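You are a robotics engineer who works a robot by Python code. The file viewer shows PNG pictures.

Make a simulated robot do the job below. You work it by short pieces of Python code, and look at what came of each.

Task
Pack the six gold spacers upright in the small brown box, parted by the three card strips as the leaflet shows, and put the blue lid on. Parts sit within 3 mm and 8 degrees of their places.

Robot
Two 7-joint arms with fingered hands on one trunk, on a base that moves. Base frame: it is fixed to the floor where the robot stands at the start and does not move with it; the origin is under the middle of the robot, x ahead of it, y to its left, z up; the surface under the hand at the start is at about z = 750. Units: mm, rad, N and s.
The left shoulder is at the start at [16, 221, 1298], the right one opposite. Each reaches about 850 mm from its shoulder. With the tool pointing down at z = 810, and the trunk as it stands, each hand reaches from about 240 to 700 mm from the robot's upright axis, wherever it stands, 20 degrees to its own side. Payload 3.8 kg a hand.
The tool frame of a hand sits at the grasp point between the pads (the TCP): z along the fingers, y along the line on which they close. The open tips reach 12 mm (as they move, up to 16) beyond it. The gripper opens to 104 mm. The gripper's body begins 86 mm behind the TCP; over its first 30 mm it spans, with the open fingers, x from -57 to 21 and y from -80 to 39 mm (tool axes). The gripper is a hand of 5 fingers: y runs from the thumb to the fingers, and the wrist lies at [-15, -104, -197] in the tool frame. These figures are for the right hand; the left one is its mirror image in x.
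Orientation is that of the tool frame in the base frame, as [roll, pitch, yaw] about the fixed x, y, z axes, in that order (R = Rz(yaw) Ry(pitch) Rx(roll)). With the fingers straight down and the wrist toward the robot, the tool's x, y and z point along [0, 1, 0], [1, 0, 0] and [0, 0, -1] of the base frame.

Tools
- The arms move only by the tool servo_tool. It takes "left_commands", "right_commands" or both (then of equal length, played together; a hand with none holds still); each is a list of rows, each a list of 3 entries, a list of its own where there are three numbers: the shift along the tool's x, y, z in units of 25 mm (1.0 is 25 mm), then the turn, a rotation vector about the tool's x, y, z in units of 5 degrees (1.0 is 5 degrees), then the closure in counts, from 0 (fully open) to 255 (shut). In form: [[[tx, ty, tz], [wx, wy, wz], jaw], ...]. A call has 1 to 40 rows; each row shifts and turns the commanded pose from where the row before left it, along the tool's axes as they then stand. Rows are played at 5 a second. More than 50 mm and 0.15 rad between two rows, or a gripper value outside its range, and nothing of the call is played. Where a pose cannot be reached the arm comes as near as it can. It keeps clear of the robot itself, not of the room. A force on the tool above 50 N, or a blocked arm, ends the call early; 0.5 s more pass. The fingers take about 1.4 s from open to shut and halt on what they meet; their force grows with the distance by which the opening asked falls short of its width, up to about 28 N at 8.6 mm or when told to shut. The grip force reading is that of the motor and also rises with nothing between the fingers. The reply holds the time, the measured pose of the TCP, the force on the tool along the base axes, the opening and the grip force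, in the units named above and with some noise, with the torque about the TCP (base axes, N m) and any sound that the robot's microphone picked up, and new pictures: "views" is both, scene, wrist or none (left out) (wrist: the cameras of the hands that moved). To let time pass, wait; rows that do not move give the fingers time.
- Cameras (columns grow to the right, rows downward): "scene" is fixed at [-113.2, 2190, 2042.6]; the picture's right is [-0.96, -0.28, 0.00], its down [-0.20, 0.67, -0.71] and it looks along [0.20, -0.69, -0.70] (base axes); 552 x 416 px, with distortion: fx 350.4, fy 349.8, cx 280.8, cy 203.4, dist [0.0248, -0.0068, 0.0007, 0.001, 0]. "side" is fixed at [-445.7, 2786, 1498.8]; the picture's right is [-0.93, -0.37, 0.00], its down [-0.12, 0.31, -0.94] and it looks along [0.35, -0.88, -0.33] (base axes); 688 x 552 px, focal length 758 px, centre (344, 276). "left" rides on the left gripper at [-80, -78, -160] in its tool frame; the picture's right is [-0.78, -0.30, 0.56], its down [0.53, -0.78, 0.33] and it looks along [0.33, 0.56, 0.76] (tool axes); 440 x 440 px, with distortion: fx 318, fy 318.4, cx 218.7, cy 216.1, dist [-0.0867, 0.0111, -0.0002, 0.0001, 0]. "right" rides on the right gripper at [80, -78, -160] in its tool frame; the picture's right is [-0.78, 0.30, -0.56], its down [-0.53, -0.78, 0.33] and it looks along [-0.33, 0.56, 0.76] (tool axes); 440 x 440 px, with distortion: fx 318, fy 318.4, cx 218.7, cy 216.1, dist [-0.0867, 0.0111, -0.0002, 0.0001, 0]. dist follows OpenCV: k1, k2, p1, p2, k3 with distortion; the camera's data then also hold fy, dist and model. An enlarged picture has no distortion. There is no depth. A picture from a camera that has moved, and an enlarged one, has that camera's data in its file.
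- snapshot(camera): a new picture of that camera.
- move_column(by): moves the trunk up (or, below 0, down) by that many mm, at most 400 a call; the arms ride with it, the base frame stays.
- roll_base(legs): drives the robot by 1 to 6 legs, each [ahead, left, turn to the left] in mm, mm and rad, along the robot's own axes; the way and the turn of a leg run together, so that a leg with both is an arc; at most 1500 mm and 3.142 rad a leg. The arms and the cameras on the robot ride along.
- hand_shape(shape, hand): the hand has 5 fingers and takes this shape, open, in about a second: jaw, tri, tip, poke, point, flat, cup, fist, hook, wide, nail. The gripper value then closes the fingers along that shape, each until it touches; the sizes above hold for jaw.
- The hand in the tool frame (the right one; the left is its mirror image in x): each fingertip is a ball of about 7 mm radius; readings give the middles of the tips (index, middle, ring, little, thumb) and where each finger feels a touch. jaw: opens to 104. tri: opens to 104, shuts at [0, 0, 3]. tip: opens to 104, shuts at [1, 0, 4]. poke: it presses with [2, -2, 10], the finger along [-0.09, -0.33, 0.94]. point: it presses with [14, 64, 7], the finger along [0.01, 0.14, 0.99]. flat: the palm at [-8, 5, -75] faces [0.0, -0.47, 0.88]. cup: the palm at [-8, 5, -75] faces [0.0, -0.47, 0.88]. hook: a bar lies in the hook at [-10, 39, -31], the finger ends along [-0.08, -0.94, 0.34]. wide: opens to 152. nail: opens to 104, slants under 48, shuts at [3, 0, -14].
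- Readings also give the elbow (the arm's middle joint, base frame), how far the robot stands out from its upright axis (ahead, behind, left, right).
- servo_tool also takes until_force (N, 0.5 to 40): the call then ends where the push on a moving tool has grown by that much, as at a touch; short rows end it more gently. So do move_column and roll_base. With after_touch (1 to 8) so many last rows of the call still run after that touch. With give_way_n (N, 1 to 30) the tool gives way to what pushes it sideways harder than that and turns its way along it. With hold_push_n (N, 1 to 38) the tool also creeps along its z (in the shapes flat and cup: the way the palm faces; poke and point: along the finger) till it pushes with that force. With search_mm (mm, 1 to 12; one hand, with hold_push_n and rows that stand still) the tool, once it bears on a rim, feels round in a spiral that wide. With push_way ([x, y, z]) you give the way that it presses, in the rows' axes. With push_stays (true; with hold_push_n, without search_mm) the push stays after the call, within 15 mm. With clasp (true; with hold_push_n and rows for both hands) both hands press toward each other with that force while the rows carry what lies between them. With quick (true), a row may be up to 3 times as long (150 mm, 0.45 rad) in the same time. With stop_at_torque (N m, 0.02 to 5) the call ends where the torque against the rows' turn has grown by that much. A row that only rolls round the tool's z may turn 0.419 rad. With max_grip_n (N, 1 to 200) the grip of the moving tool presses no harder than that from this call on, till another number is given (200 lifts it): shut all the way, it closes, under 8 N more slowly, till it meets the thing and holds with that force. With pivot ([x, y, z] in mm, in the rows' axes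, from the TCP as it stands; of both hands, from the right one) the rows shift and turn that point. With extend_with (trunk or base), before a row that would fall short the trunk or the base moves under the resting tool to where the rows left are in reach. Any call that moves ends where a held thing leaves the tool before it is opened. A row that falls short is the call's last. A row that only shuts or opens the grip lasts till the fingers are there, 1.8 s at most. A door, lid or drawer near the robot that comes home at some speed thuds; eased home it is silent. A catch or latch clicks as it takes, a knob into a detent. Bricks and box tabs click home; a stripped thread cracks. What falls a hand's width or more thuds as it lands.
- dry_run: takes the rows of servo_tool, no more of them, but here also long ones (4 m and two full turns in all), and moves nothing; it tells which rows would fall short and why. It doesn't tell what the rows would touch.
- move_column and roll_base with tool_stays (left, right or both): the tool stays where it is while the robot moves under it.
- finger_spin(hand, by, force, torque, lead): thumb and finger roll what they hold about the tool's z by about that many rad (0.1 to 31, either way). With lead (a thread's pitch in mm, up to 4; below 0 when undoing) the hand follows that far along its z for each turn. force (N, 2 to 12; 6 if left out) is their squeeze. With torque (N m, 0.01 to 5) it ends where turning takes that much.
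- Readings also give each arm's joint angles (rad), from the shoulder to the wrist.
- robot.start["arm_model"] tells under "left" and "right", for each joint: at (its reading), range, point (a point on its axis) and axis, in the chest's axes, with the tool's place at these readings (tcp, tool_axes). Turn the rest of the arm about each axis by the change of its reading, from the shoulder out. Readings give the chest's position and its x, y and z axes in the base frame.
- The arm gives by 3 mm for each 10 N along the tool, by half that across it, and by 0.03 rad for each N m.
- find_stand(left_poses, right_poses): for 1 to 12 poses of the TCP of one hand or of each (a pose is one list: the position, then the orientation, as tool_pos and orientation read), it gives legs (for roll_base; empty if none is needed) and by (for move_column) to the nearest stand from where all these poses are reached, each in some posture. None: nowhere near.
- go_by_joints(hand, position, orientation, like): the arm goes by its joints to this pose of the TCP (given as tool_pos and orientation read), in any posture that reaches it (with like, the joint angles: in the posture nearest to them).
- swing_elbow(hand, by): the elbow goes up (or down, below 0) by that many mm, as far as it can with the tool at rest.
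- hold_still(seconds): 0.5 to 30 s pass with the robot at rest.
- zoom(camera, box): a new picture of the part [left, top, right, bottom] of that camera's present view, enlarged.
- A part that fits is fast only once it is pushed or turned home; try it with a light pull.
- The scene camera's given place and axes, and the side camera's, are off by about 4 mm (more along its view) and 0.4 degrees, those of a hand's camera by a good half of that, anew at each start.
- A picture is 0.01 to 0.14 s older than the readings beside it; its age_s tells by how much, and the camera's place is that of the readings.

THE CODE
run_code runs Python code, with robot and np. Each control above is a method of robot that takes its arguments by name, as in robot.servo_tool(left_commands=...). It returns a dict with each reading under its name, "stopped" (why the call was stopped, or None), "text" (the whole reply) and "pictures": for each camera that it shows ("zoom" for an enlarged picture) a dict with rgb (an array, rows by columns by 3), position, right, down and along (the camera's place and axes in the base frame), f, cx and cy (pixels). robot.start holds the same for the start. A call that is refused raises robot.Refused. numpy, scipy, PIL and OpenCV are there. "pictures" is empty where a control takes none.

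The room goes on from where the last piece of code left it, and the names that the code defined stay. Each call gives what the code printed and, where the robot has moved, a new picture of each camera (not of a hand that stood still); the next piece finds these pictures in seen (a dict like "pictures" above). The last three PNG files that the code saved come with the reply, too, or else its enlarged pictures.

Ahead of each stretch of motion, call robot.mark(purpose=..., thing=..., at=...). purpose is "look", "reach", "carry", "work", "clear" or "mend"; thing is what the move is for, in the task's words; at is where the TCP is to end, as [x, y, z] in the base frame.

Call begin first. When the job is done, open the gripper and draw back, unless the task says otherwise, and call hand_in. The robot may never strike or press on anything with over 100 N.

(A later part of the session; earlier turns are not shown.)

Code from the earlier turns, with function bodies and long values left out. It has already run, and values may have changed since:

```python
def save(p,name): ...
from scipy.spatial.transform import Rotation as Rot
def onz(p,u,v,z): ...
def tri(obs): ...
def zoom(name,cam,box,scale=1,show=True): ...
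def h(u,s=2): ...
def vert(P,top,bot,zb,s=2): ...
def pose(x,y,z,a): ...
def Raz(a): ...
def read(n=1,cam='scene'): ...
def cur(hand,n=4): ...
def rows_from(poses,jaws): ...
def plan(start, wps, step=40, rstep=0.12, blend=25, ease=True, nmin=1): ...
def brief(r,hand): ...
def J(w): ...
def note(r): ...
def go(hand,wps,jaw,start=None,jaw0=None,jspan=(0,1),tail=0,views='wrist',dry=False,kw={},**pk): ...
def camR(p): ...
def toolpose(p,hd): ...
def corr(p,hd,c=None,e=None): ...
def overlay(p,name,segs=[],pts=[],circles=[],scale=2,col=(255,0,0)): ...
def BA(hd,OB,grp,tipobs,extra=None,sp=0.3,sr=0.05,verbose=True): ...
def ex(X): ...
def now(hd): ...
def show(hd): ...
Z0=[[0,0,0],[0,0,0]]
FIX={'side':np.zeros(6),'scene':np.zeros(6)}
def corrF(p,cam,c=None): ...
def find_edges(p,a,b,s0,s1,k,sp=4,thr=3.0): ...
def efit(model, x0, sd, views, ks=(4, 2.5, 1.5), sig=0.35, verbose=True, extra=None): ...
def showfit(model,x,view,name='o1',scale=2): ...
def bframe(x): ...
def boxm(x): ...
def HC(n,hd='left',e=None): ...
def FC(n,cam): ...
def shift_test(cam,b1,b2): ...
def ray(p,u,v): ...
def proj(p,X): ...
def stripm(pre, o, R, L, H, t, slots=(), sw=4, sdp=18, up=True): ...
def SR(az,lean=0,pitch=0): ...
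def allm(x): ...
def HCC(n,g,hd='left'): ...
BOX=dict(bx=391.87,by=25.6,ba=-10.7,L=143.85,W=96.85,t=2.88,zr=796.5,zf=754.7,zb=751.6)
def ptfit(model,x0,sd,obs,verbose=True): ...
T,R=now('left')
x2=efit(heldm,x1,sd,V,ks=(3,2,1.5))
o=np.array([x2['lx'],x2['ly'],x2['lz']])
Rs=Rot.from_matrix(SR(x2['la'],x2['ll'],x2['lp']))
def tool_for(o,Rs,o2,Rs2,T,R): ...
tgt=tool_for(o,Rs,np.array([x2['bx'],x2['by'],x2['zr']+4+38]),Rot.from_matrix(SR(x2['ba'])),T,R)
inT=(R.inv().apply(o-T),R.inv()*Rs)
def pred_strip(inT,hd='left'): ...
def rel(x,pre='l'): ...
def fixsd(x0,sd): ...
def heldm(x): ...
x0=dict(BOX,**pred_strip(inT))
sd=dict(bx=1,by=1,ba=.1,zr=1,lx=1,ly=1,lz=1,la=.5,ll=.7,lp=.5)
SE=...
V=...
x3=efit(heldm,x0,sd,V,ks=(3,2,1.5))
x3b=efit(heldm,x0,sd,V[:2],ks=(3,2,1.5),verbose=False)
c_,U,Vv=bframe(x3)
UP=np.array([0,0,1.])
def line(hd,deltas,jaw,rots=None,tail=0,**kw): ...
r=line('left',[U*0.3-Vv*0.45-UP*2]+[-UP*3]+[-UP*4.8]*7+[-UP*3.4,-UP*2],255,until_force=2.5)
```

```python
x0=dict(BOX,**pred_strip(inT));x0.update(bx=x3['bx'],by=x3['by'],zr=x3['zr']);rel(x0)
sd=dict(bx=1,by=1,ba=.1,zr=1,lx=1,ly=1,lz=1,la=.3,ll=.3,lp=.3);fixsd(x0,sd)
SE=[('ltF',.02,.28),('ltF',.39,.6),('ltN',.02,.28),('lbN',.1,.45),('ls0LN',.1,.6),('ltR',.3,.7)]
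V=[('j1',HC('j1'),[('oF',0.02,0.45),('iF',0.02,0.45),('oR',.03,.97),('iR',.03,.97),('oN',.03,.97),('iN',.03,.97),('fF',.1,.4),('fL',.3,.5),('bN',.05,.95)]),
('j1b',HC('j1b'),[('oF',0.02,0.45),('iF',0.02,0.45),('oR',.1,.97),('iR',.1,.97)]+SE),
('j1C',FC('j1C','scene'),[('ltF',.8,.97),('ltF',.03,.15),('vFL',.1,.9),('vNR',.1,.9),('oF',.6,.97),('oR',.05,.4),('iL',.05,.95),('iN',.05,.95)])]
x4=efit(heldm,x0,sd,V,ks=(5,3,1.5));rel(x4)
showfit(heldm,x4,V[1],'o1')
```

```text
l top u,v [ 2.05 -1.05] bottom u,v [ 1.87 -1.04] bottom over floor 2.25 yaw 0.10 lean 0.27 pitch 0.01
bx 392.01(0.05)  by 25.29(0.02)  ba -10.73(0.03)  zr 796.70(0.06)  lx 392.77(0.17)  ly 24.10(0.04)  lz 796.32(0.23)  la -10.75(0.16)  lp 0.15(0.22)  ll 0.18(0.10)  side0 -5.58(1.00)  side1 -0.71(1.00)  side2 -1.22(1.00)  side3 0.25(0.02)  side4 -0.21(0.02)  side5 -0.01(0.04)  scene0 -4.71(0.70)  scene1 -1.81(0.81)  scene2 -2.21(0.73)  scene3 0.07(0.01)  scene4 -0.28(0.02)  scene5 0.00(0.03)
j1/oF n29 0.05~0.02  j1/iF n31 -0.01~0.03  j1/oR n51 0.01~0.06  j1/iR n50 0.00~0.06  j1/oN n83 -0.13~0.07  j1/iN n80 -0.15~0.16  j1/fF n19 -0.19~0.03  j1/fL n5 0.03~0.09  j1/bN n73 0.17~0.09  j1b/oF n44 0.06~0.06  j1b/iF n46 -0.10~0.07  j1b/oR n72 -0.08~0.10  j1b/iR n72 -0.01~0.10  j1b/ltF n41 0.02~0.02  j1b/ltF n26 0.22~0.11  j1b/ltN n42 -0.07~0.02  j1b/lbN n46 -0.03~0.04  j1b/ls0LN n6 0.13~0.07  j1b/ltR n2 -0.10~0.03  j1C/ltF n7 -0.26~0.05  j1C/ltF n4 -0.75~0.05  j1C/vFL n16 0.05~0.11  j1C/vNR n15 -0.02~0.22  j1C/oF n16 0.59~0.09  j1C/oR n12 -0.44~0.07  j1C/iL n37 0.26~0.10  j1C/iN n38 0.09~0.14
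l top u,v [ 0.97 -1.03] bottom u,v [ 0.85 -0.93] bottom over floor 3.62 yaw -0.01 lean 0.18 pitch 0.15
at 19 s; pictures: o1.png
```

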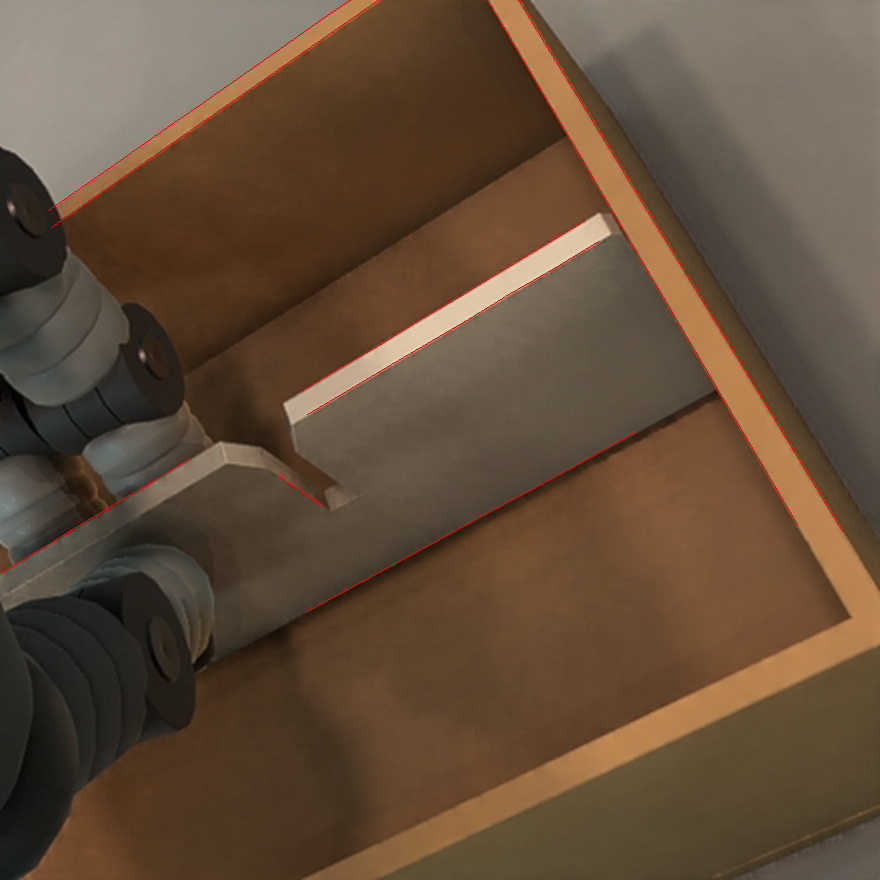

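```python
r=line('left',[-U*0.8+Vv*0.4-UP*0.5]*2,255,tail=1)
zoom('j1','left',[150,150,440,440],2,show=False)
zoom('j1b','left',[200,160,370,330],2,show=False)
zoom('j1C','scene',[285,92,315,122],show=False)
def heldT(inT,T,R):
    o=T+R.apply(inT[0]);e=(R*inT[1]).as_euler('ZXY',degrees=True);return dict(lx=o[0],ly=o[1],lz=o[2],la=e[0],lp=e[1],ll=e[2])
def chk():
    x0=dict(BOX,**pred_strip(inT));x0.update(bx=x4['bx'],by=x4['by'],zr=x4['zr'])
    sd=dict(bx=1,by=1,ba=.1,zr=1,lx=.15,ly=.15,lz=.05,la=.3,ll=.3,lp=.2)
    V=[('j1',HC('j1'),[('oF',0.02,0.45),('iF',0.02,0.45),('oR',.03,.97),('iR',.03,.97),('oN',.03,.97),('iN',.03,.97),('fF',.1,.4),('fL',.3,.5),('bN',.05,.95)]),
    ('j1b',HC('j1b'),[('oF',0.02,0.45),('iF',0.02,0.45),('oR',.1,.97),('iR',.1,.97)]+SE)]
    x=efit(heldm,x0,sd,V,ks=(5,3,1.5));rel(x);showfit(heldm,x,V[1],'o1');return x
x5=chk()
```

```text
t 19.6 stopped None pos [389.7, 24.9, 784.1] az -9.85 z-axis [ 7.08 -1.17] F [0.6, -0.3, 0.3] w 8.9 grip 9.9 elbow [151.9, 337.5, 828.1]
left now [390.81  27.35 784.08] az -9.69 zaxis [ 7.12 -1.17]
bx 392.34(0.05)  by 26.21(0.02)  ba -10.62(0.03)  zr 796.48(0.06)  lx 391.90(0.05)  ly 26.24(0.04)  lz 793.57(0.05)  la -10.63(0.12)  lp 0.03(0.17)  ll 0.35(0.08)
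j1/oF n28 0.04~0.03  j1/iF n29 0.03~0.02  j1/oR n48 -0.02~0.02  j1/iR n47 0.03~0.04  j1/oN n82 -0.06~0.10  j1/iN n80 -0.17~0.10  j1/fF n19 -0.25~0.02  j1/fL n4 -0.02~0.02  j1/bN n72 0.21~0.04  j1b/oF n41 0.09~0.06  j1b/iF n43 -0.04~0.04  j1b/oR n67 -0.07~0.04  j1b/iR n67 0.09~0.04  j1b/ltF n41 -0.05~0.03  j1b/ltF n26 0.05~0.13  j1b/ltN n41 -0.00~0.02  j1b/lbN n46 -0.01~0.11  j1b/ls0LN n6 0.79~0.23  j1b/ltR n2 -0.00~0.05
l top u,v [-0.44 -0.05] bottom u,v [-0.67 -0.03] bottom over floor 1.09 yaw -0.01 lean 0.35 pitch 0.03
at 20 s; pictures: scene, side, o1.png
```

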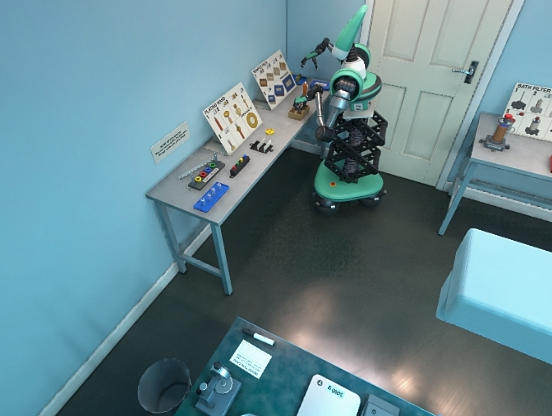

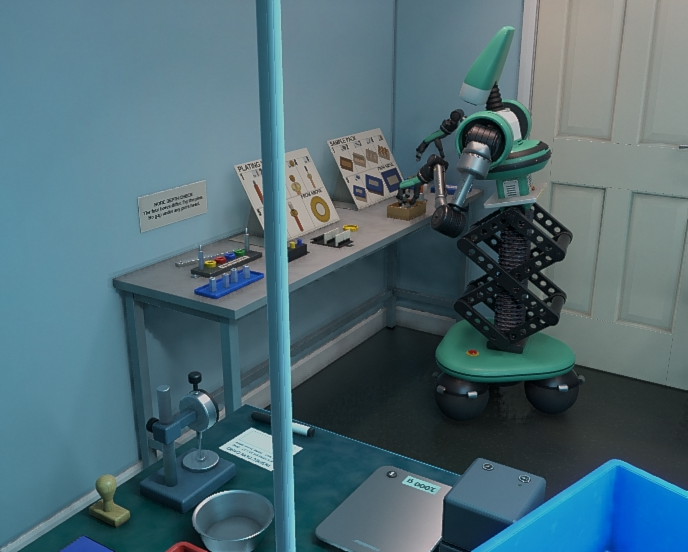

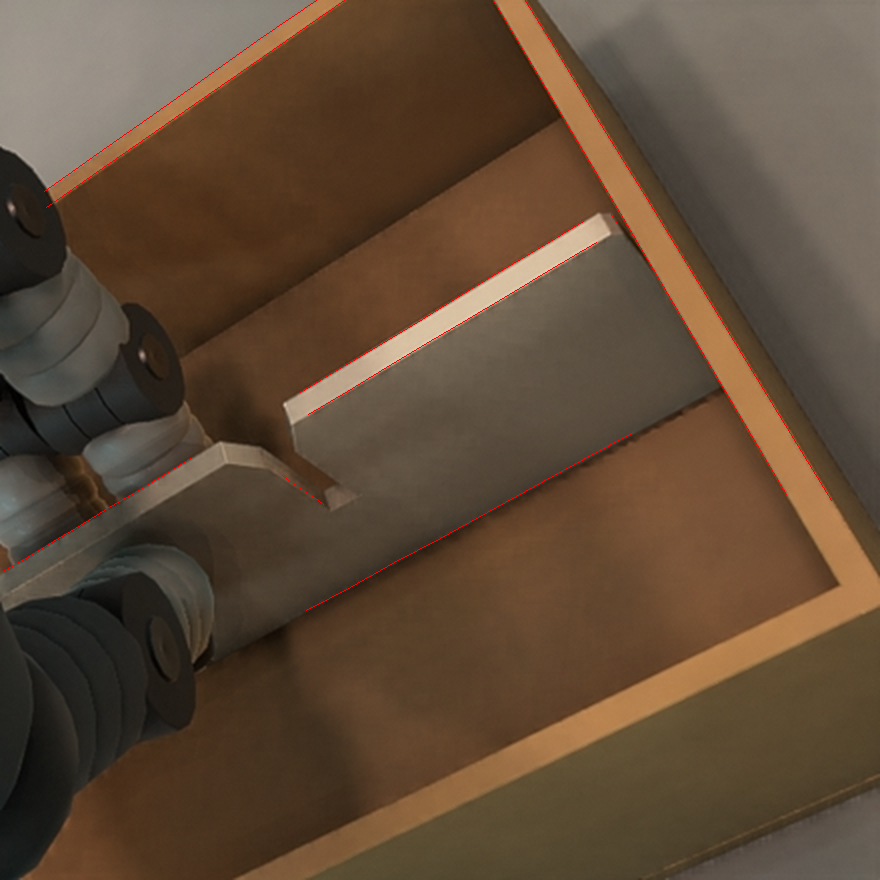

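```python
r=note(robot.servo_tool(left_commands=[Z0+[255]]*3,max_grip_n=2,views='none'));brief(r,'left');print(r['left_fingertips'],r.get('left_touch'))
zoom('j1','left',[150,150,440,440],2,show=False)
zoom('j1b','left',[200,160,370,330],2)
zoom('j1C','scene',[285,92,315,122])
```

```text
t 20.7 stopped None pos [389.8, 25.0, 784.4] az -9.85 z-axis [ 7.08 -1.17] F [1.0, -0.3, 0.0] w 4.1 grip 2.1 elbow [151.9, 337.5, 828.1]
[[-8.8, 8.3, 3.2], [9.1, 9.9, 3.7], [25.1, -5.3, -61.9], [37.2, -6.7, -66.9], [-0.1, -6.9, 2.1]] [[-8.2, 3.3, 2.8], [8.6, 2.4, 3.4], None, None, [0.1, -0.3, 3.5]]
at 21 s; pictures: scene, left, side, j1b.png, j1C.png
```

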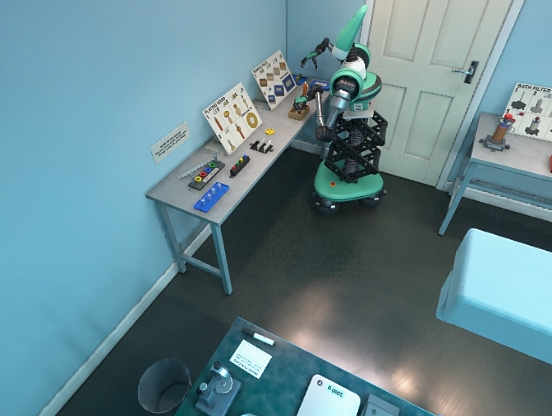

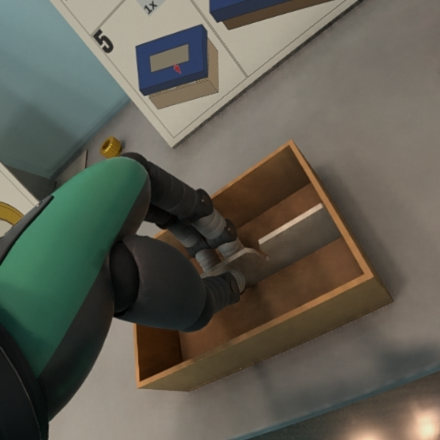

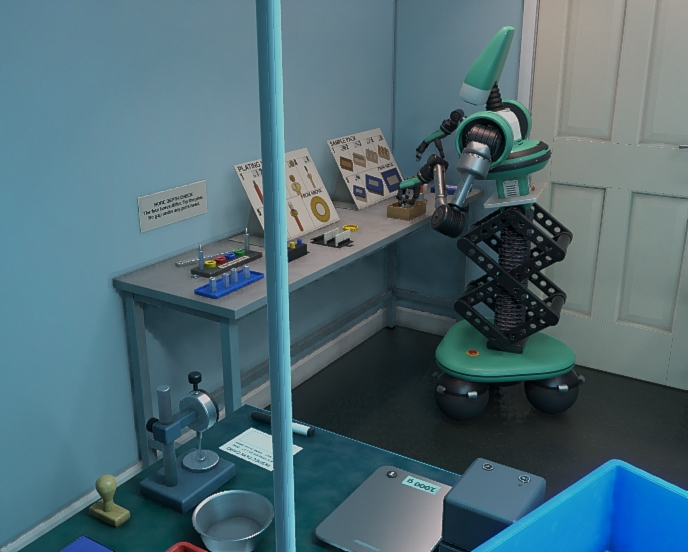

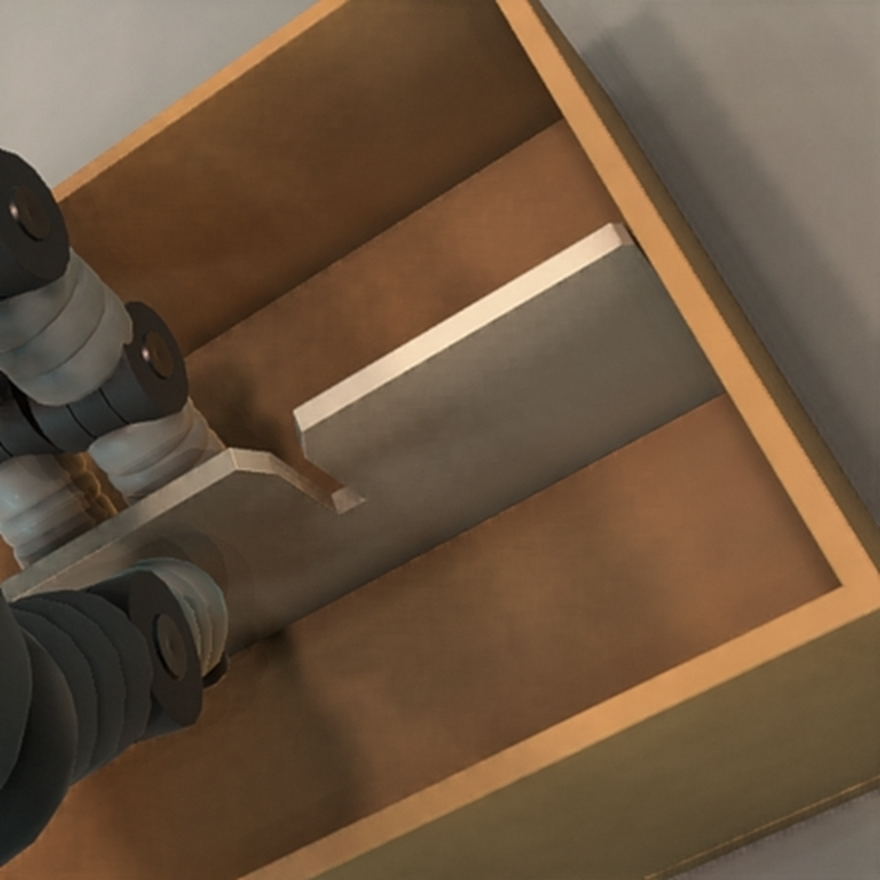

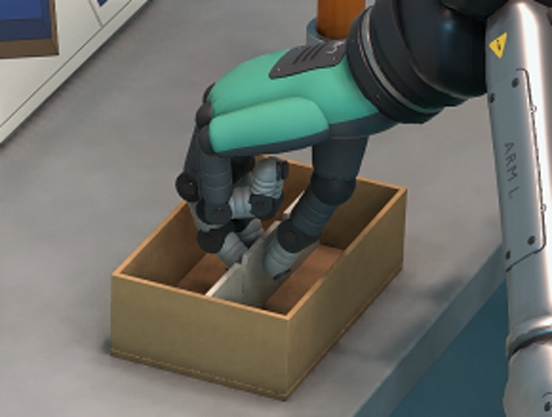

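```python
def chk2(xp,lzsd=.6,dz=-1,init={}):
    x0=dict(xp);x0['lz']+=dz;x0.update(init)
    sd=dict(bx=1,by=1,ba=.1,zr=.4,lx=2,ly=1,lz=lzsd,la=1,ll=3,lp=.3);fixsd(x0,sd)
    for i in range(6): x0['scene%d'%i]=x4['scene%d'%i];sd['side%d'%i]=0
    V=[('j1',HC('j1'),[('oF',0.02,0.45),('iF',0.02,0.45),('oR',.03,.97),('iR',.03,.97),('oN',.03,.97),('iN',.03,.97),('fF',.1,.4),('fL',.3,.5),('bN',.05,.95)]),
    ('j1b',HC('j1b'),[('oF',0.02,0.45),('iF',0.02,0.45),('oR',.1,.97),('iR',.1,.97)]+SE),
    ('j1C',FC('j1C','scene'),[('ltF',.8,.97),('ltN',.8,.97),('vFL',.1,.9),('vNR',.1,.9),('oF',.6,.97),('oR',.05,.4),('iL',.05,.95),('iN',.05,.95)])]
    x=efit(heldm,x0,sd,V,ks=(4,2.5,1.5));rel(x);showfit(heldm,x,V[1],'o1');return x
x6=chk2(x5,init=dict(lx=x5['lx']-1.1,ll=-1))
x6b=chk2(x5,lzsd=.05,dz=-1.1,init=dict(lx=x5['lx']-1.1,ll=-1))
```

```text
bx 392.39(0.05)  by 26.17(0.02)  ba -10.62(0.03)  zr 796.43(0.06)  lx 391.18(0.17)  ly 26.13(0.04)  lz 793.12(0.23)  la -11.01(0.17)  lp 0.10(0.25)  ll -0.57(0.10)  scene0 -4.23(0.70)  scene1 -2.08(0.81)  scene2 -2.50(0.73)  scene3 0.06(0.01)  scene4 -0.29(0.02)  scene5 0.03(0.03)
j1/oF n28 0.05~0.03  j1/iF n29 0.05~0.03  j1/oR n48 -0.01~0.02  j1/iR n47 0.02~0.04  j1/oN n82 -0.07~0.07  j1/iN n79 -0.15~0.10  j1/fF n19 -0.22~0.04  j1/fL n6 0.00~0.05  j1/bN n72 0.21~0.04  j1b/oF n41 0.08~0.06  j1b/iF n43 -0.02~0.05  j1b/oR n67 -0.06~0.05  j1b/iR n67 0.06~0.05  j1b/ltF n41 -0.02~0.03  j1b/ltF n27 -0.03~0.06  j1b/ltN n41 -0.01~0.03  j1b/lbN n46 -0.01~0.07  j1b/ls0LN n6 0.04~0.03  j1b/ltR n2 -0.09~0.12  j1C/ltF n7 0.02~0.05  j1C/ltN n7 0.09~0.06  j1C/vFL n16 0.30~0.08  j1C/vNR n15 -0.00~0.25  j1C/oF n16 0.20~0.08  j1C/oR n11 -0.34~0.03  j1C/iL n38 0.08~0.07  j1C/iN n37 -0.04~0.08
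l top u,v [-1.18 -0.26] bottom u,v [-0.81 -0.2 ] bottom over floor 0.69 yaw -0.40 lean -0.57 pitch 0.10
bx 392.39(0.05)  by 26.17(0.02)  ba -10.62(0.03)  zr 796.43(0.06)  lx 391.67(0.05)  ly 26.28(0.04)  lz 792.48(0.05)  la -11.01(0.18)  lp 0.12(0.25)  ll -0.41(0.08)  scene0 -4.25(0.70)  scene1 -2.09(0.81)  scene2 -2.51(0.73)  scene3 0.06(0.01)  scene4 -0.29(0.02)  scene5 0.03(0.03)
j1/oF n28 0.05~0.03  j1/iF n29 0.05~0.03  j1/oR n48 -0.01~0.02  j1/iR n47 0.02~0.04  j1/oN n82 -0.08~0.07  j1/iN n79 -0.15~0.10  j1/fF n19 -0.22~0.04  j1/fL n6 0.00~0.05  j1/bN n72 0.20~0.04  j1b/oF n41 0.07~0.06  j1b/iF n43 -0.02~0.05  j1b/oR n67 -0.06~0.05  j1b/iR n67 0.06~0.05  j1b/ltF n41 -0.07~0.02  j1b/ltF n27 -0.04~0.07  j1b/ltN n41 0.03~0.03  j1b/lbN n46 -0.02~0.06  j1b/ls0LN n6 0.07~0.02  j1b/ltR n2 -1.05~0.13  j1C/ltF n7 -0.01~0.07  j1C/ltN n7 0.06~0.10  j1C/vFL n16 0.29~0.08  j1C/vNR n15 -0.01~0.25  j1C/oF n16 0.21~0.08  j1C/oR n11 -0.33~0.04  j1C/iL n38 0.08~0.07  j1C/iN n37 -0.03~0.08
l top u,v [-0.73 -0.02] bottom u,v [-0.46  0.06] bottom over floor 0.05 yaw -0.40 lean -0.41 pitch 0.12
at 21 s; pictures: o1.png
```

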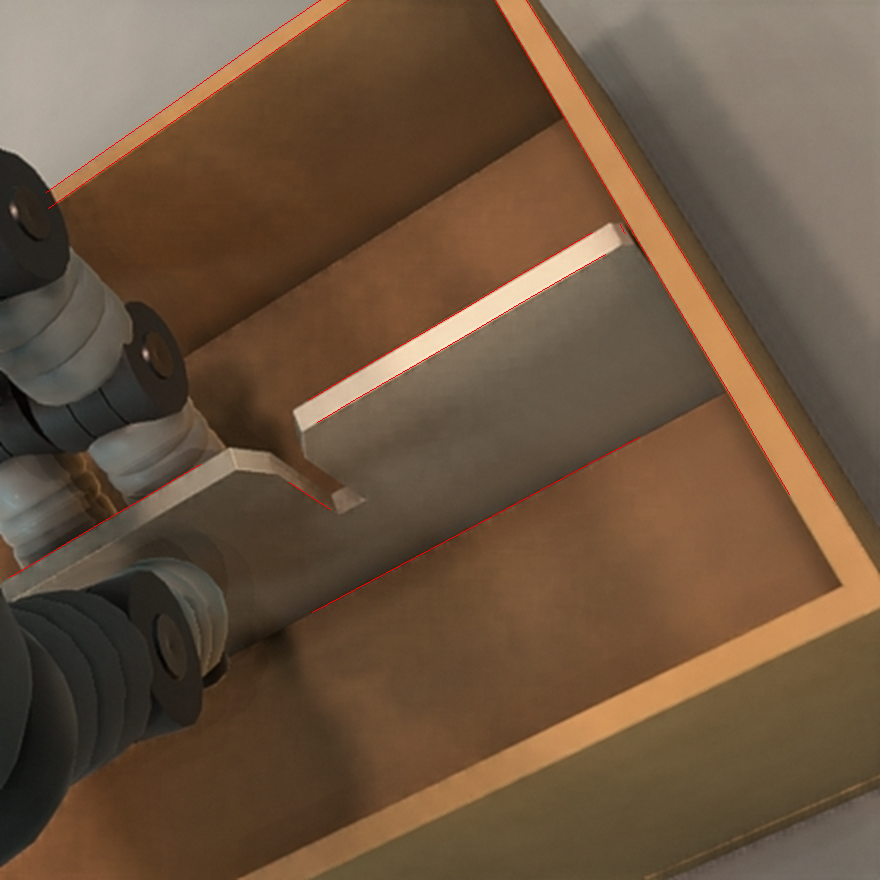

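```python
robot.mark(purpose='clear',thing='long card strip',at=[391,27,850])
r=line('left',[U*0.4-UP*0.4,[0,0,0],[0,0,0],[0,0,0],[0,0,0]],[255,J(6.5),J(10),J(14),J(14)])
print(r['left_fingertips'],r.get('left_touch'))
zoom('j1','left',[150,150,440,440],2,show=False)
zoom('j1b','left',[200,160,370,330],2,show=False)
zoom('j1C','scene',[285,92,315,122])
x7=chk2(x6b,lzsd=.05,dz=0,init=dict(ll=0))
```

```text
t 22.3 stopped None pos [390.3, 27.7, 785.2] az -9.85 z-axis [ 7.08 -1.17] F [0.1, 0.7, 0.1] w 15.0 grip 0.1 elbow [149.1, 336.0, 827.3]
left now [390.39  27.18 783.61] az -9.86 zaxis [ 7.15 -1.14]
[[-8.5, 13.1, 4.2], [9.2, 14.1, 4.6], [24.5, -7.1, -56.1], [37.4, -7.3, -64.3], [0.5, -14.1, 2.4]] None
bx 391.99(0.05)  by 25.87(0.03)  ba -10.71(0.04)  zr 796.34(0.07)  lx 391.28(0.05)  ly 25.79(0.04)  lz 792.48(0.05)  la -11.16(0.18)  lp 0.22(0.26)  ll -0.03(0.08)  scene0 -4.34(0.70)  scene1 -1.89(0.82)  scene2 -2.37(0.73)  scene3 0.06(0.01)  scene4 -0.28(0.02)  scene5 0.04(0.03)
j1/oF n27 0.07~0.04  j1/iF n29 0.04~0.06  j1/oR n8 -0.09~0.07  j1/iR n25 -0.09~0.14  j1/oN n82 0.03~0.10  j1/iN n79 -0.06~0.21  j1/fF n19 -0.22~0.04  j1/fL n1 -1.15~0.00  j1/bN n73 0.10~0.15  j1b/oF n39 0.06~0.08  j1b/iF n42 -0.02~0.06  j1b/iR n28 0.68~0.29  j1b/ltF n41 -0.03~0.06  j1b/ltF n26 -0.16~0.05  j1b/ltN n41 0.03~0.05  j1b/lbN n46 -0.01~0.11  j1b/ls0LN n6 0.04~0.06  j1b/ltR n2 -0.96~0.03  j1C/ltF n7 0.11~0.02  j1C/ltN n7 0.14~0.03  j1C/vFL n16 0.26~0.08  j1C/vNR n15 0.08~0.23  j1C/oF n16 0.21~0.08  j1C/oR n9 -0.51~0.08  j1C/iL n38 0.00~0.09  j1C/iN n38 -0.12~0.08
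l top u,v [-0.68 -0.21] bottom u,v [-0.66 -0.07] bottom over floor 0.15 yaw -0.45 lean -0.03 pitch 0.22
at 22 s; pictures: scene, left, side, j1C.png, o1.png
```

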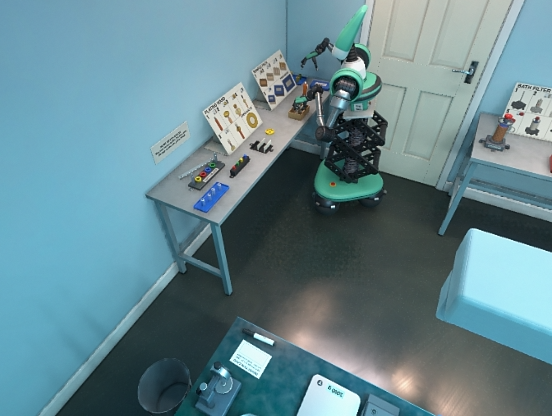

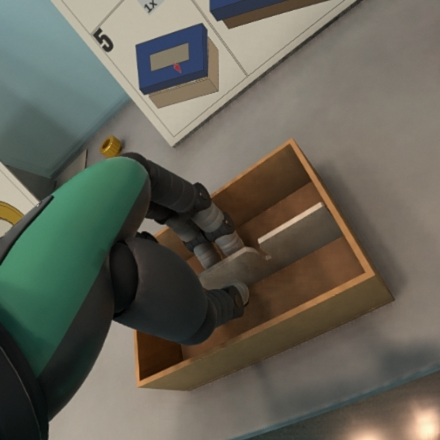

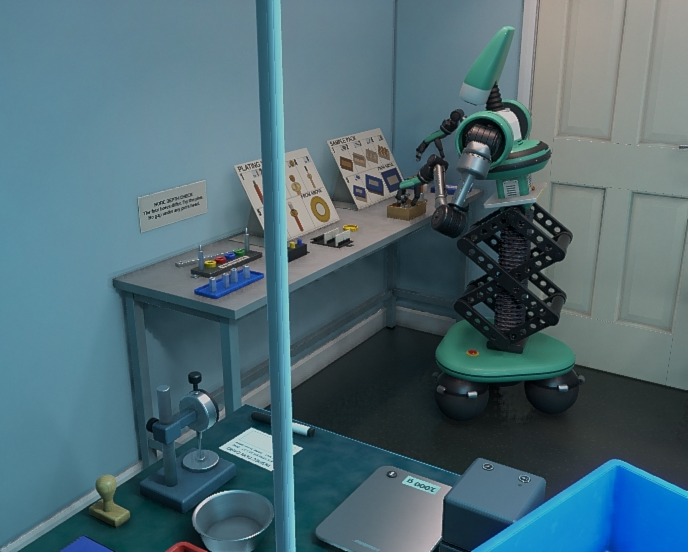

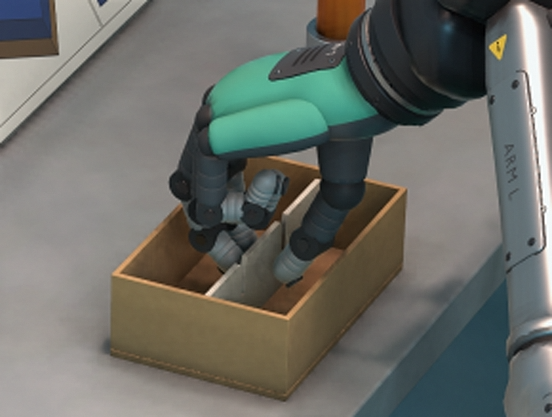

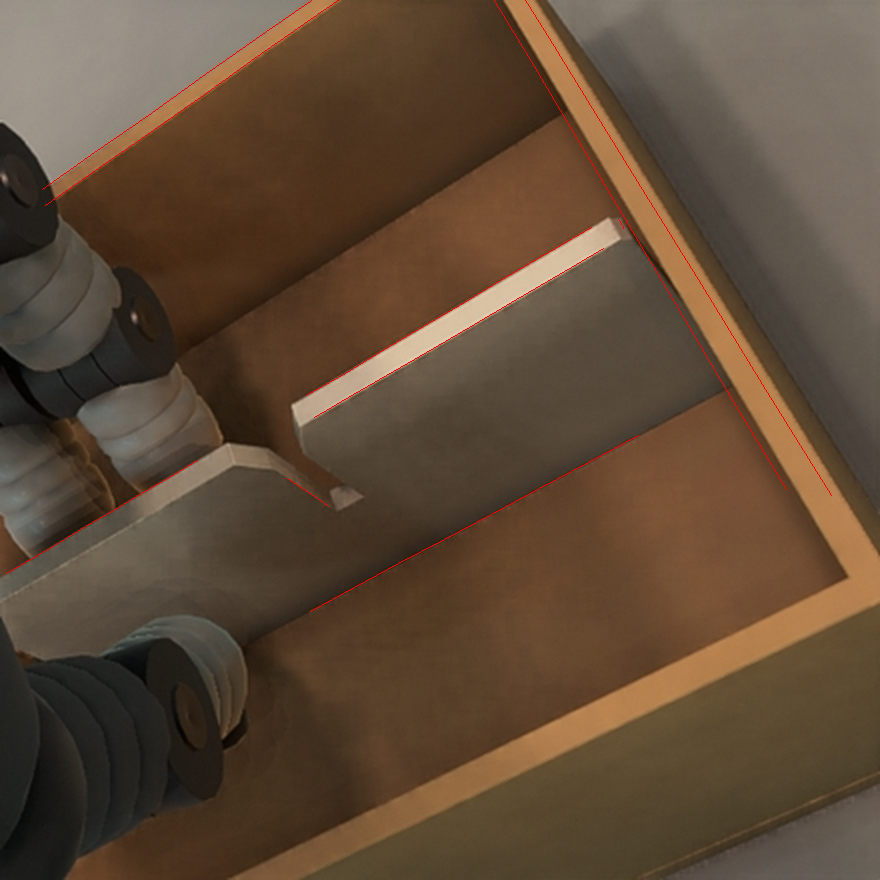

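```python
def Rt(az,tilt): return Raz(az)*Rot.from_rotvec([np.radians(-tilt),0,0])
print(np.degrees(Rt(-10.7,7).as_matrix()[:2,2]))
UH=np.array([np.cos(np.radians(-10.66)),np.sin(np.radians(-10.66)),0]);VH=np.cross(UP,UH)
sa=np.array([519.6,476.0,793.1]);sb=np.array([475.4,484.4,793.1])
BC=np.array([392.1,25.8,0])
T,R=now('left')
for s,vv in ((sa,-23.5),(sb,23.5)):
    g=s+VH*23.3-UP*8
    wp=[(T+UP*60,R),(g+UP*60,Rt(-10.66,6.5)),(g,Rt(-10.66,6.5))]
    for az in (-100.7,79.3):
        sg=1 if az<0 else -1
        pl=BC+U*23.3*sg+Vv*vv+UP*784
        poses=[(T,R)]+wp+[(g+UP*60,Rt(-10.66,6.5))]
        for k in np.linspace(0,1,7)[1:]:
            poses.append(((g+UP*60)*(1-k)+(pl+UP*60)*k,Rt(-10.66*(1-k)+az*k,6.5)))
        poses.append((pl,Rt(az,6.5)))
        r=robot.dry_run(left_commands=rows_from(poses,[J(14)]*len(poses)));print(vv,az,r['text'])
```

```text
[ 6.86 -1.3 ]
-23.5 -100.7 left hand would fall short: row 2 (row 2: joint 4 at its end (1 is at the shoulder); short by 467.0 mm and 0.017 rad; another posture of the arm reaches the last pose; with extend_with the robot looks for a place from which the rows are in reach)
left fingertips at the last pose, as now bent (base frame): [[399.0, -14.0, 783.0], [417.0, -17.0, 783.0], [437.0, 7.0, 841.0], [449.0, 6.0, 847.0], [413.0, 12.0, 782.0]]
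-23.5 79.3 left hand would fall short: row 2 (row 2: joint 4 at its end (1 is at the shoulder); short by 467.0 mm and 0.017 rad; another posture of the arm reaches the last pose; with extend_with the robot looks for a place from which the rows are in reach)
left fingertips at the last pose, as now bent (base frame): [[376.0, 20.0, 783.0], [358.0, 23.0, 783.0], [337.0, -1.0, 840.0], [325.0, -1.0, 847.0], [362.0, -6.0, 782.0]]
23.5 -100.7 left hand would fall short: row 2, 3, 4, 5 (row 2: joint 4 at its end (1 is at the shoulder); short by 473.0 mm and 0.017 rad; another posture of the arm reaches the last pose; with extend_with the robot looks for a place from which the rows are in reach)
left fingertips at the last pose, as now bent (base frame): [[407.0, 32.0, 783.0], [425.0, 29.0, 783.0], [446.0, 53.0, 840.0], [458.0, 53.0, 847.0], [421.0, 58.0, 782.0]]
23.5 79.3 left hand would fall short: row 2, 3, 4, 5, 6, 7, 8 (row 2: joint 4 at its end (1 is at the shoulder); short by 473.0 mm and 0.017 rad; another posture of the arm reaches the last pose; with extend_with the robot looks for a place from which the rows are in reach)
left fingertips at the last pose, as now bent (base frame): [[385.0, 66.0, 783.0], [367.0, 69.0, 783.0], [346.0, 45.0, 840.0], [334.0, 45.0, 847.0], [371.0, 40.0, 782.0]]
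at 22 s; pictures: scene, side
```

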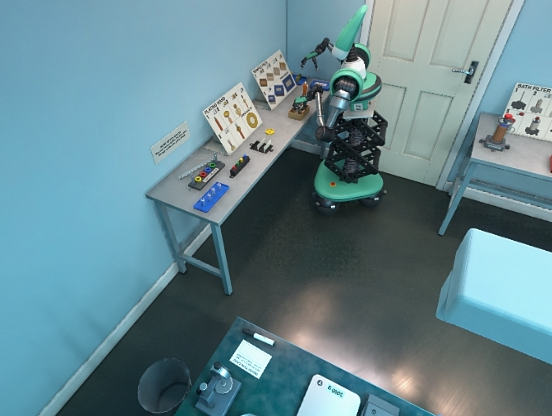

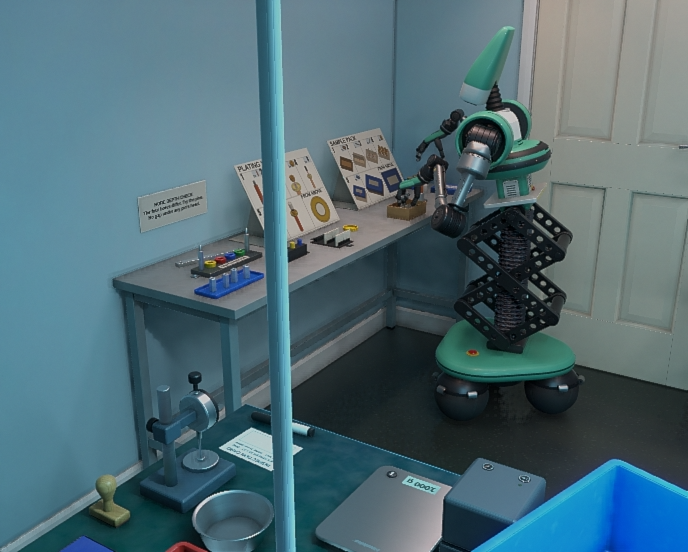

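```python
T,R=now('left')
g=sa+VH*23.3-UP*8.5
wp=[(T+UP*55,R),(np.array([485,215,850.]),Rt(-10.66,3)),(g+UP*55,Rt(-10.66,6.5)),(g+UP*28,Rt(-10.66,6.5))]
go('left',wp,J(14),dry=True,step=45,blend=45)
ps=plan((T,R),wp,step=48,blend=45,ease=False)
for vv in (-23.5,23.5):
    pl=BC+U*23.3+Vv*vv+UP*784
    ps2=plan(ps[-1],[(g+UP*60,Rt(-10.66,6.5)),(np.array([480,230,850.]),Rt(-60,6.5)),(pl+UP*60,Rt(-100.7,6.5)),(pl,Rt(-100.7,6.5))],step=48,rstep=.14,blend=45,ease=False)
    poses=ps+ps2[1:]
    r=robot.dry_run(left_commands=rows_from(poses,[J(14)]*len(poses)));print(len(poses),r['text'])
```

```text
15 every row is in reach
left fingertips at the last pose, as now bent (base frame): [[535.0, 488.0, 812.0], [538.0, 506.0, 812.0], [514.0, 526.0, 869.0], [514.0, 539.0, 876.0], [509.0, 502.0, 811.0]]
26 every row is in reach
left fingertips at the last pose, as now bent (base frame): [[399.0, -14.0, 783.0], [417.0, -17.0, 783.0], [437.0, 7.0, 841.0], [450.0, 6.0, 848.0], [413.0, 12.0, 782.0]]
26 every row is in reach
left fingertips at the last pose, as now bent (base frame): [[408.0, 32.0, 783.0], [425.0, 29.0, 783.0], [446.0, 53.0, 840.0], [458.0, 53.0, 847.0], [422.0, 58.0, 782.0]]
at 22 s; pictures: scene, side
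```

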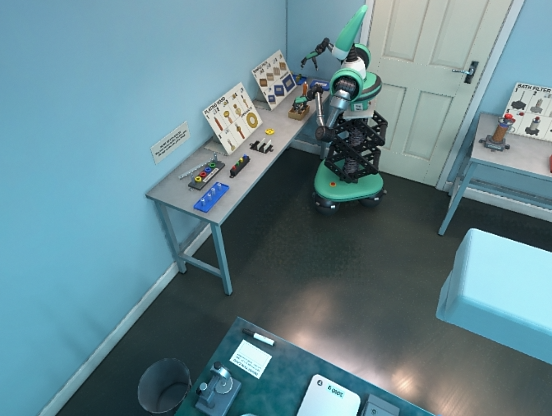

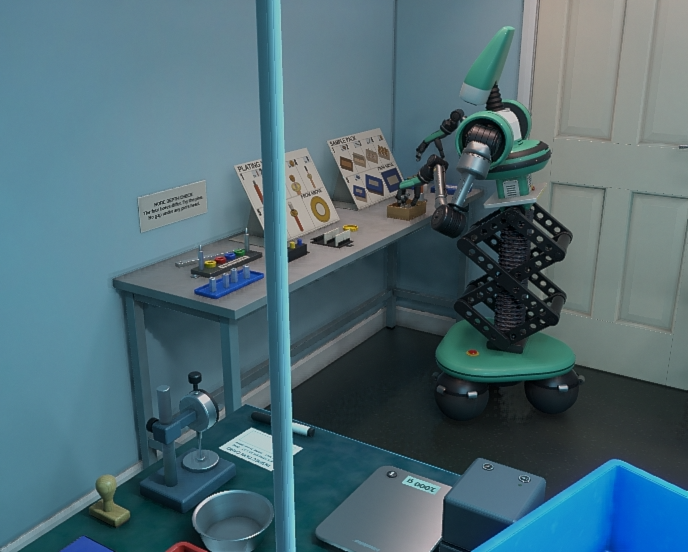

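```python
g=sa+VH*23.3-UP*8.0-UH*1.6
robot.mark(purpose='reach',thing='first short card strip',at=g.round(1).tolist())
T,R=now('left')
p1=[(T,R),(T+UP*6,R),(T+UP*18,R),(T+UP*34,R)]
p2=plan(p1[-1],[(T+UP*68,R),(np.array([485,215,852.]),Rt(-10.66,3)),(g+UP*62,Rt(-10.66,6.5)),(g+UP*24,Rt(-10.66,6.5))],step=45,blend=40)
poses=p1+p2[1:]
r=note(robot.servo_tool(left_commands=rows_from(poses,[J(14)]*(len(poses)-1)),views='none'));brief(r,'left');show('left')
zoom('k1','left',[190,170,400,380],2)
zoom('k1C','scene',[285,95,315,122])
```

```text
t 26.5 stopped None pos [521.3, 500.1, 811.3] az -10.59 z-axis [ 6.39 -1.14] F [-0.2, -0.2, 0.0] w 14.3 grip 0.0 elbow [98.3, 450.7, 905.9]
left now [521.78 499.84 810.5 ] az -10.52 zaxis [ 6.33 -1.1 ]
at 26 s; pictures: scene, left, side, k1.png, k1C.png
```

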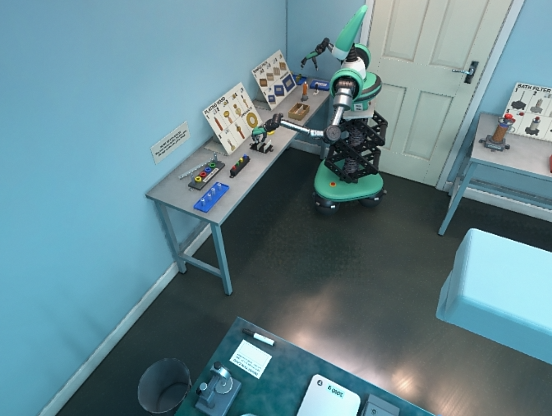

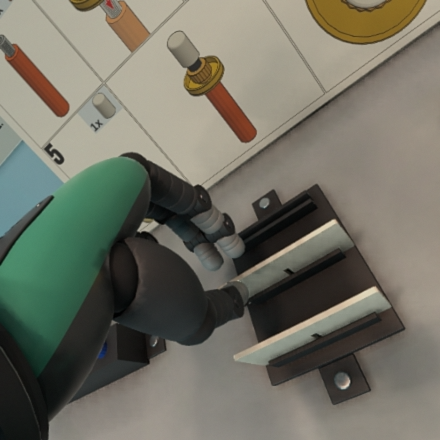

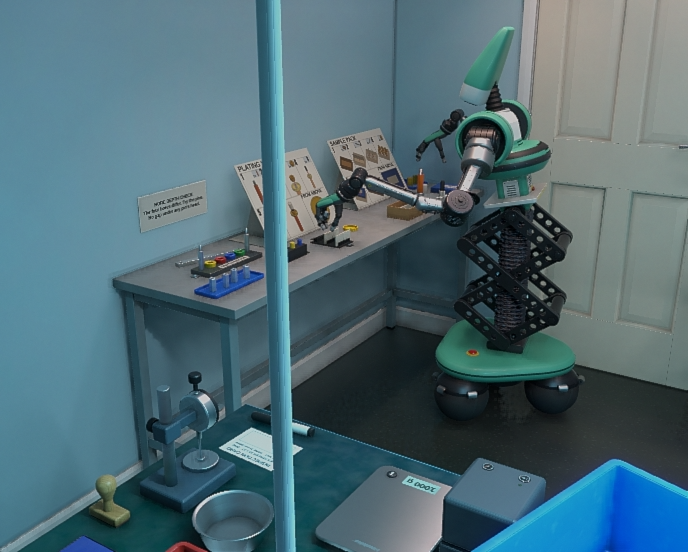

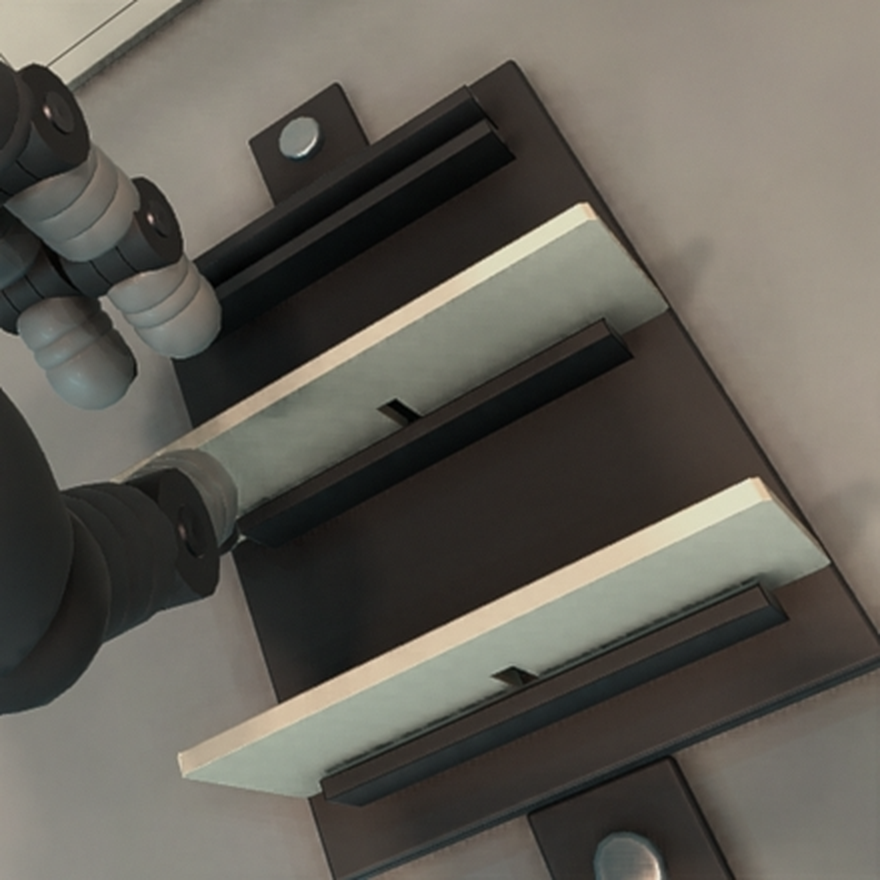

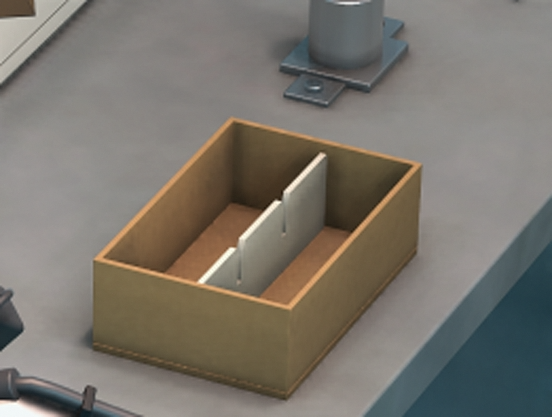

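```python
from scipy.ndimage import gaussian_filter
def coarse(model,x,view,keys,rng=2.5,st=0.4):
    # shift the named (x,y) pairs together so that the model's edges fall on picture edges
    nm,cf,el=view;p=cf(x);img=p['rgb'].astype(float)
    gx=gaussian_filter(img,(1,1,0),order=(0,1,0));gy=gaussian_filter(img,(1,1,0),order=(1,0,0));M=model(x)
    Xs=[];Ns=[]
    for e,s0,s1 in el:
        a,b=M[e];q=proj(p,[a+(b-a)*s0,a+(b-a)*s1]);t=q[1]-q[0];l=np.linalg.norm(t);t/=l
        for s in np.linspace(s0,s1,int(np.clip(l/6,3,15))): Xs.append(a+(b-a)*s);Ns.append([-t[1],t[0]])
    Xs=np.array(Xs);Ns=np.array(Ns);best=(-1,0,0)
    for dx in np.arange(-rng,rng+.01,st):
        for dy in np.arange(-rng,rng+.01,st):
            q=proj(p,Xs+[dx,dy,0]);ok=(q[:,0]>1)&(q[:,1]>1)&(q[:,0]<img.shape[1]-2)&(q[:,1]<img.shape[0]-2);iq=np.round(q[ok]).astype(int)
            g=np.linalg.norm(gx[iq[:,1],iq[:,0]]*Ns[ok,:1]+gy[iq[:,1],iq[:,0]]*Ns[ok,1:],axis=1)
            sc=np.sqrt(g).sum()
            if sc>best[0]: best=(sc,dx,dy)
    y=dict(x)
    for kx,ky in keys: y[kx]+=best[1];y[ky]+=best[2]
    return y
def holdm(x):
    M={}
    for k in 'ab': M.update(stripm(k,np.array([x[k+'x'],x[k+'y'],x['sz']]),SR(x['sa']),89.1,38,3.05,(0,),3.9,19.5,up=False))
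    return M
x0=dict(ax=sa[0],ay=sa[1],bx=sb[0],by=sb[1],sz=793.1,sa=-10.66)
V=[('k1',HC('k1'),[('atF',.03,.7),('atN',.03,.7),('aRF',.3,.9),('abN',.02,.08),('btF',.03,.97),('btN',.03,.97),('bRF',.3,.9),('bLN',.1,.9),('bbN',.02,.08),('btL',.3,.7)])]
x0=coarse(holdm,x0,V[0],[('ax','ay'),('bx','by')])
xh=efit(holdm,x0,dict(ax=1,ay=1,bx=1,by=1,sz=.6,sa=.2),V,ks=(3,2,1.5));showfit(holdm,xh,V[0])
sa_=np.array([xh['ax'],xh['ay'],xh['sz']]);T,R=now('left')
g=sa_+VH*23.3-UP*8.0-UH*1.6;print(g,g-T)
```

```text
ax 519.39(0.11)  ay 475.47(0.05)  bx 475.14(0.06)  by 484.46(0.04)  sz 793.27(0.20)  sa -10.58(0.04)
k1/atF n48 -0.15~0.02  k1/atN n48 0.11~0.03  k1/aRF n9 -0.06~0.09  k1/abN n4 0.04~0.03  k1/btF n75 -0.23~0.07  k1/btN n76 0.03~0.06  k1/bRF n6 0.03~0.06  k1/bLN n12 0.03~0.03  k1/bbN n4 0.16~0.04  k1/btL n2 -1.20~0.00
[522.13 498.67 785.27] [  0.35  -1.17 -25.23]
at 26 s; pictures: o1.png
```

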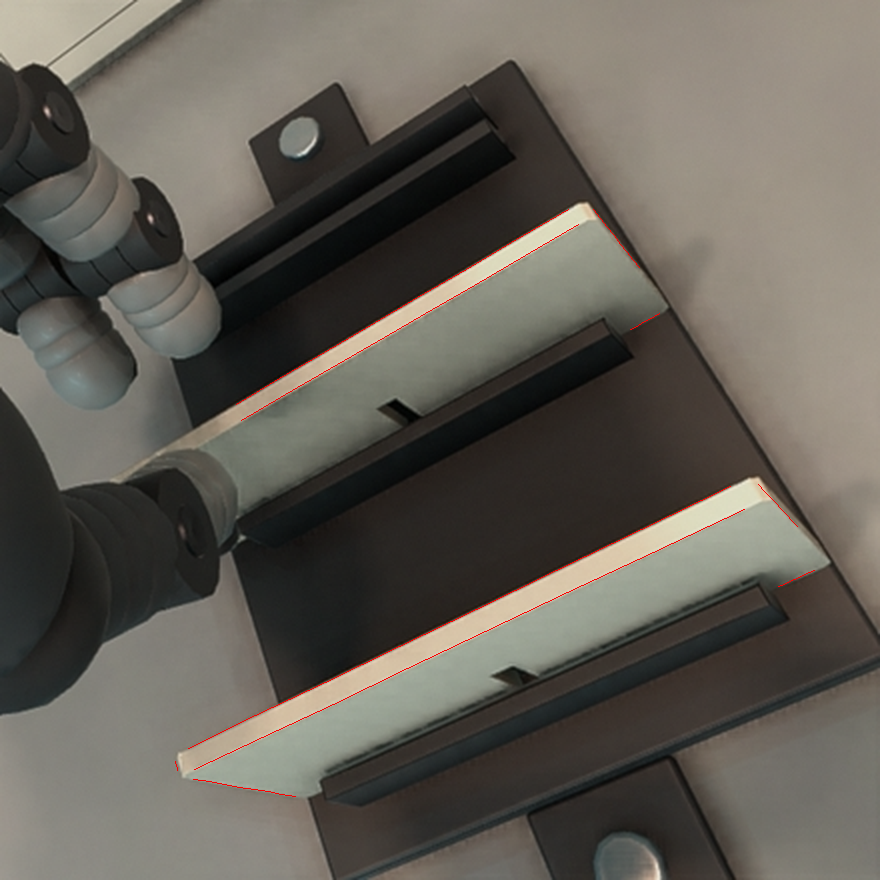

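```python
d=g-T
r=line('left',[d*np.array([.6,.6,.3]),d*np.array([.4,.4,.4]),d*np.array([0,0,.22]),d*np.array([0,0,.08]),[0,0,0]],J(14),until_force=4)
r=note(robot.servo_tool(left_commands=[Z0+[J(7)],Z0+[255],Z0+[255]],max_grip_n=4,views='none'));brief(r,'left');print(r['left_fingertips'],r.get('left_touch'))
zoom('k2','left',[190,170,400,380],2)
```

```text
t 28.2 stopped None pos [521.2, 500.4, 786.4] az -10.59 z-axis [ 6.39 -1.14] F [-0.6, -0.2, 0.5] w 14.3 grip 0.0 elbow [93.2, 446.0, 898.1]
left now [521.8  498.88 785.68] az -10.54 zaxis [ 6.33 -1.03]
t 30.1 stopped None pos [521.5, 500.3, 786.3] az -10.61 z-axis [ 6.42 -1.03] F [1.4, -0.5, -0.3] w 0.0 grip 4.2 elbow [91.6, 447.6, 895.9]
[[-10.0, 7.4, 3.8], [8.4, 6.7, 4.4], [24.5, -6.9, -60.4], [35.7, -8.1, -65.6], [0.2, -8.2, 3.0]] [[-8.5, 0.8, 3.8], [9.4, 0.5, 4.0], None, None, [0.4, -1.2, 2.9]]
at 30 s; pictures: scene, left, side, k2.png
```

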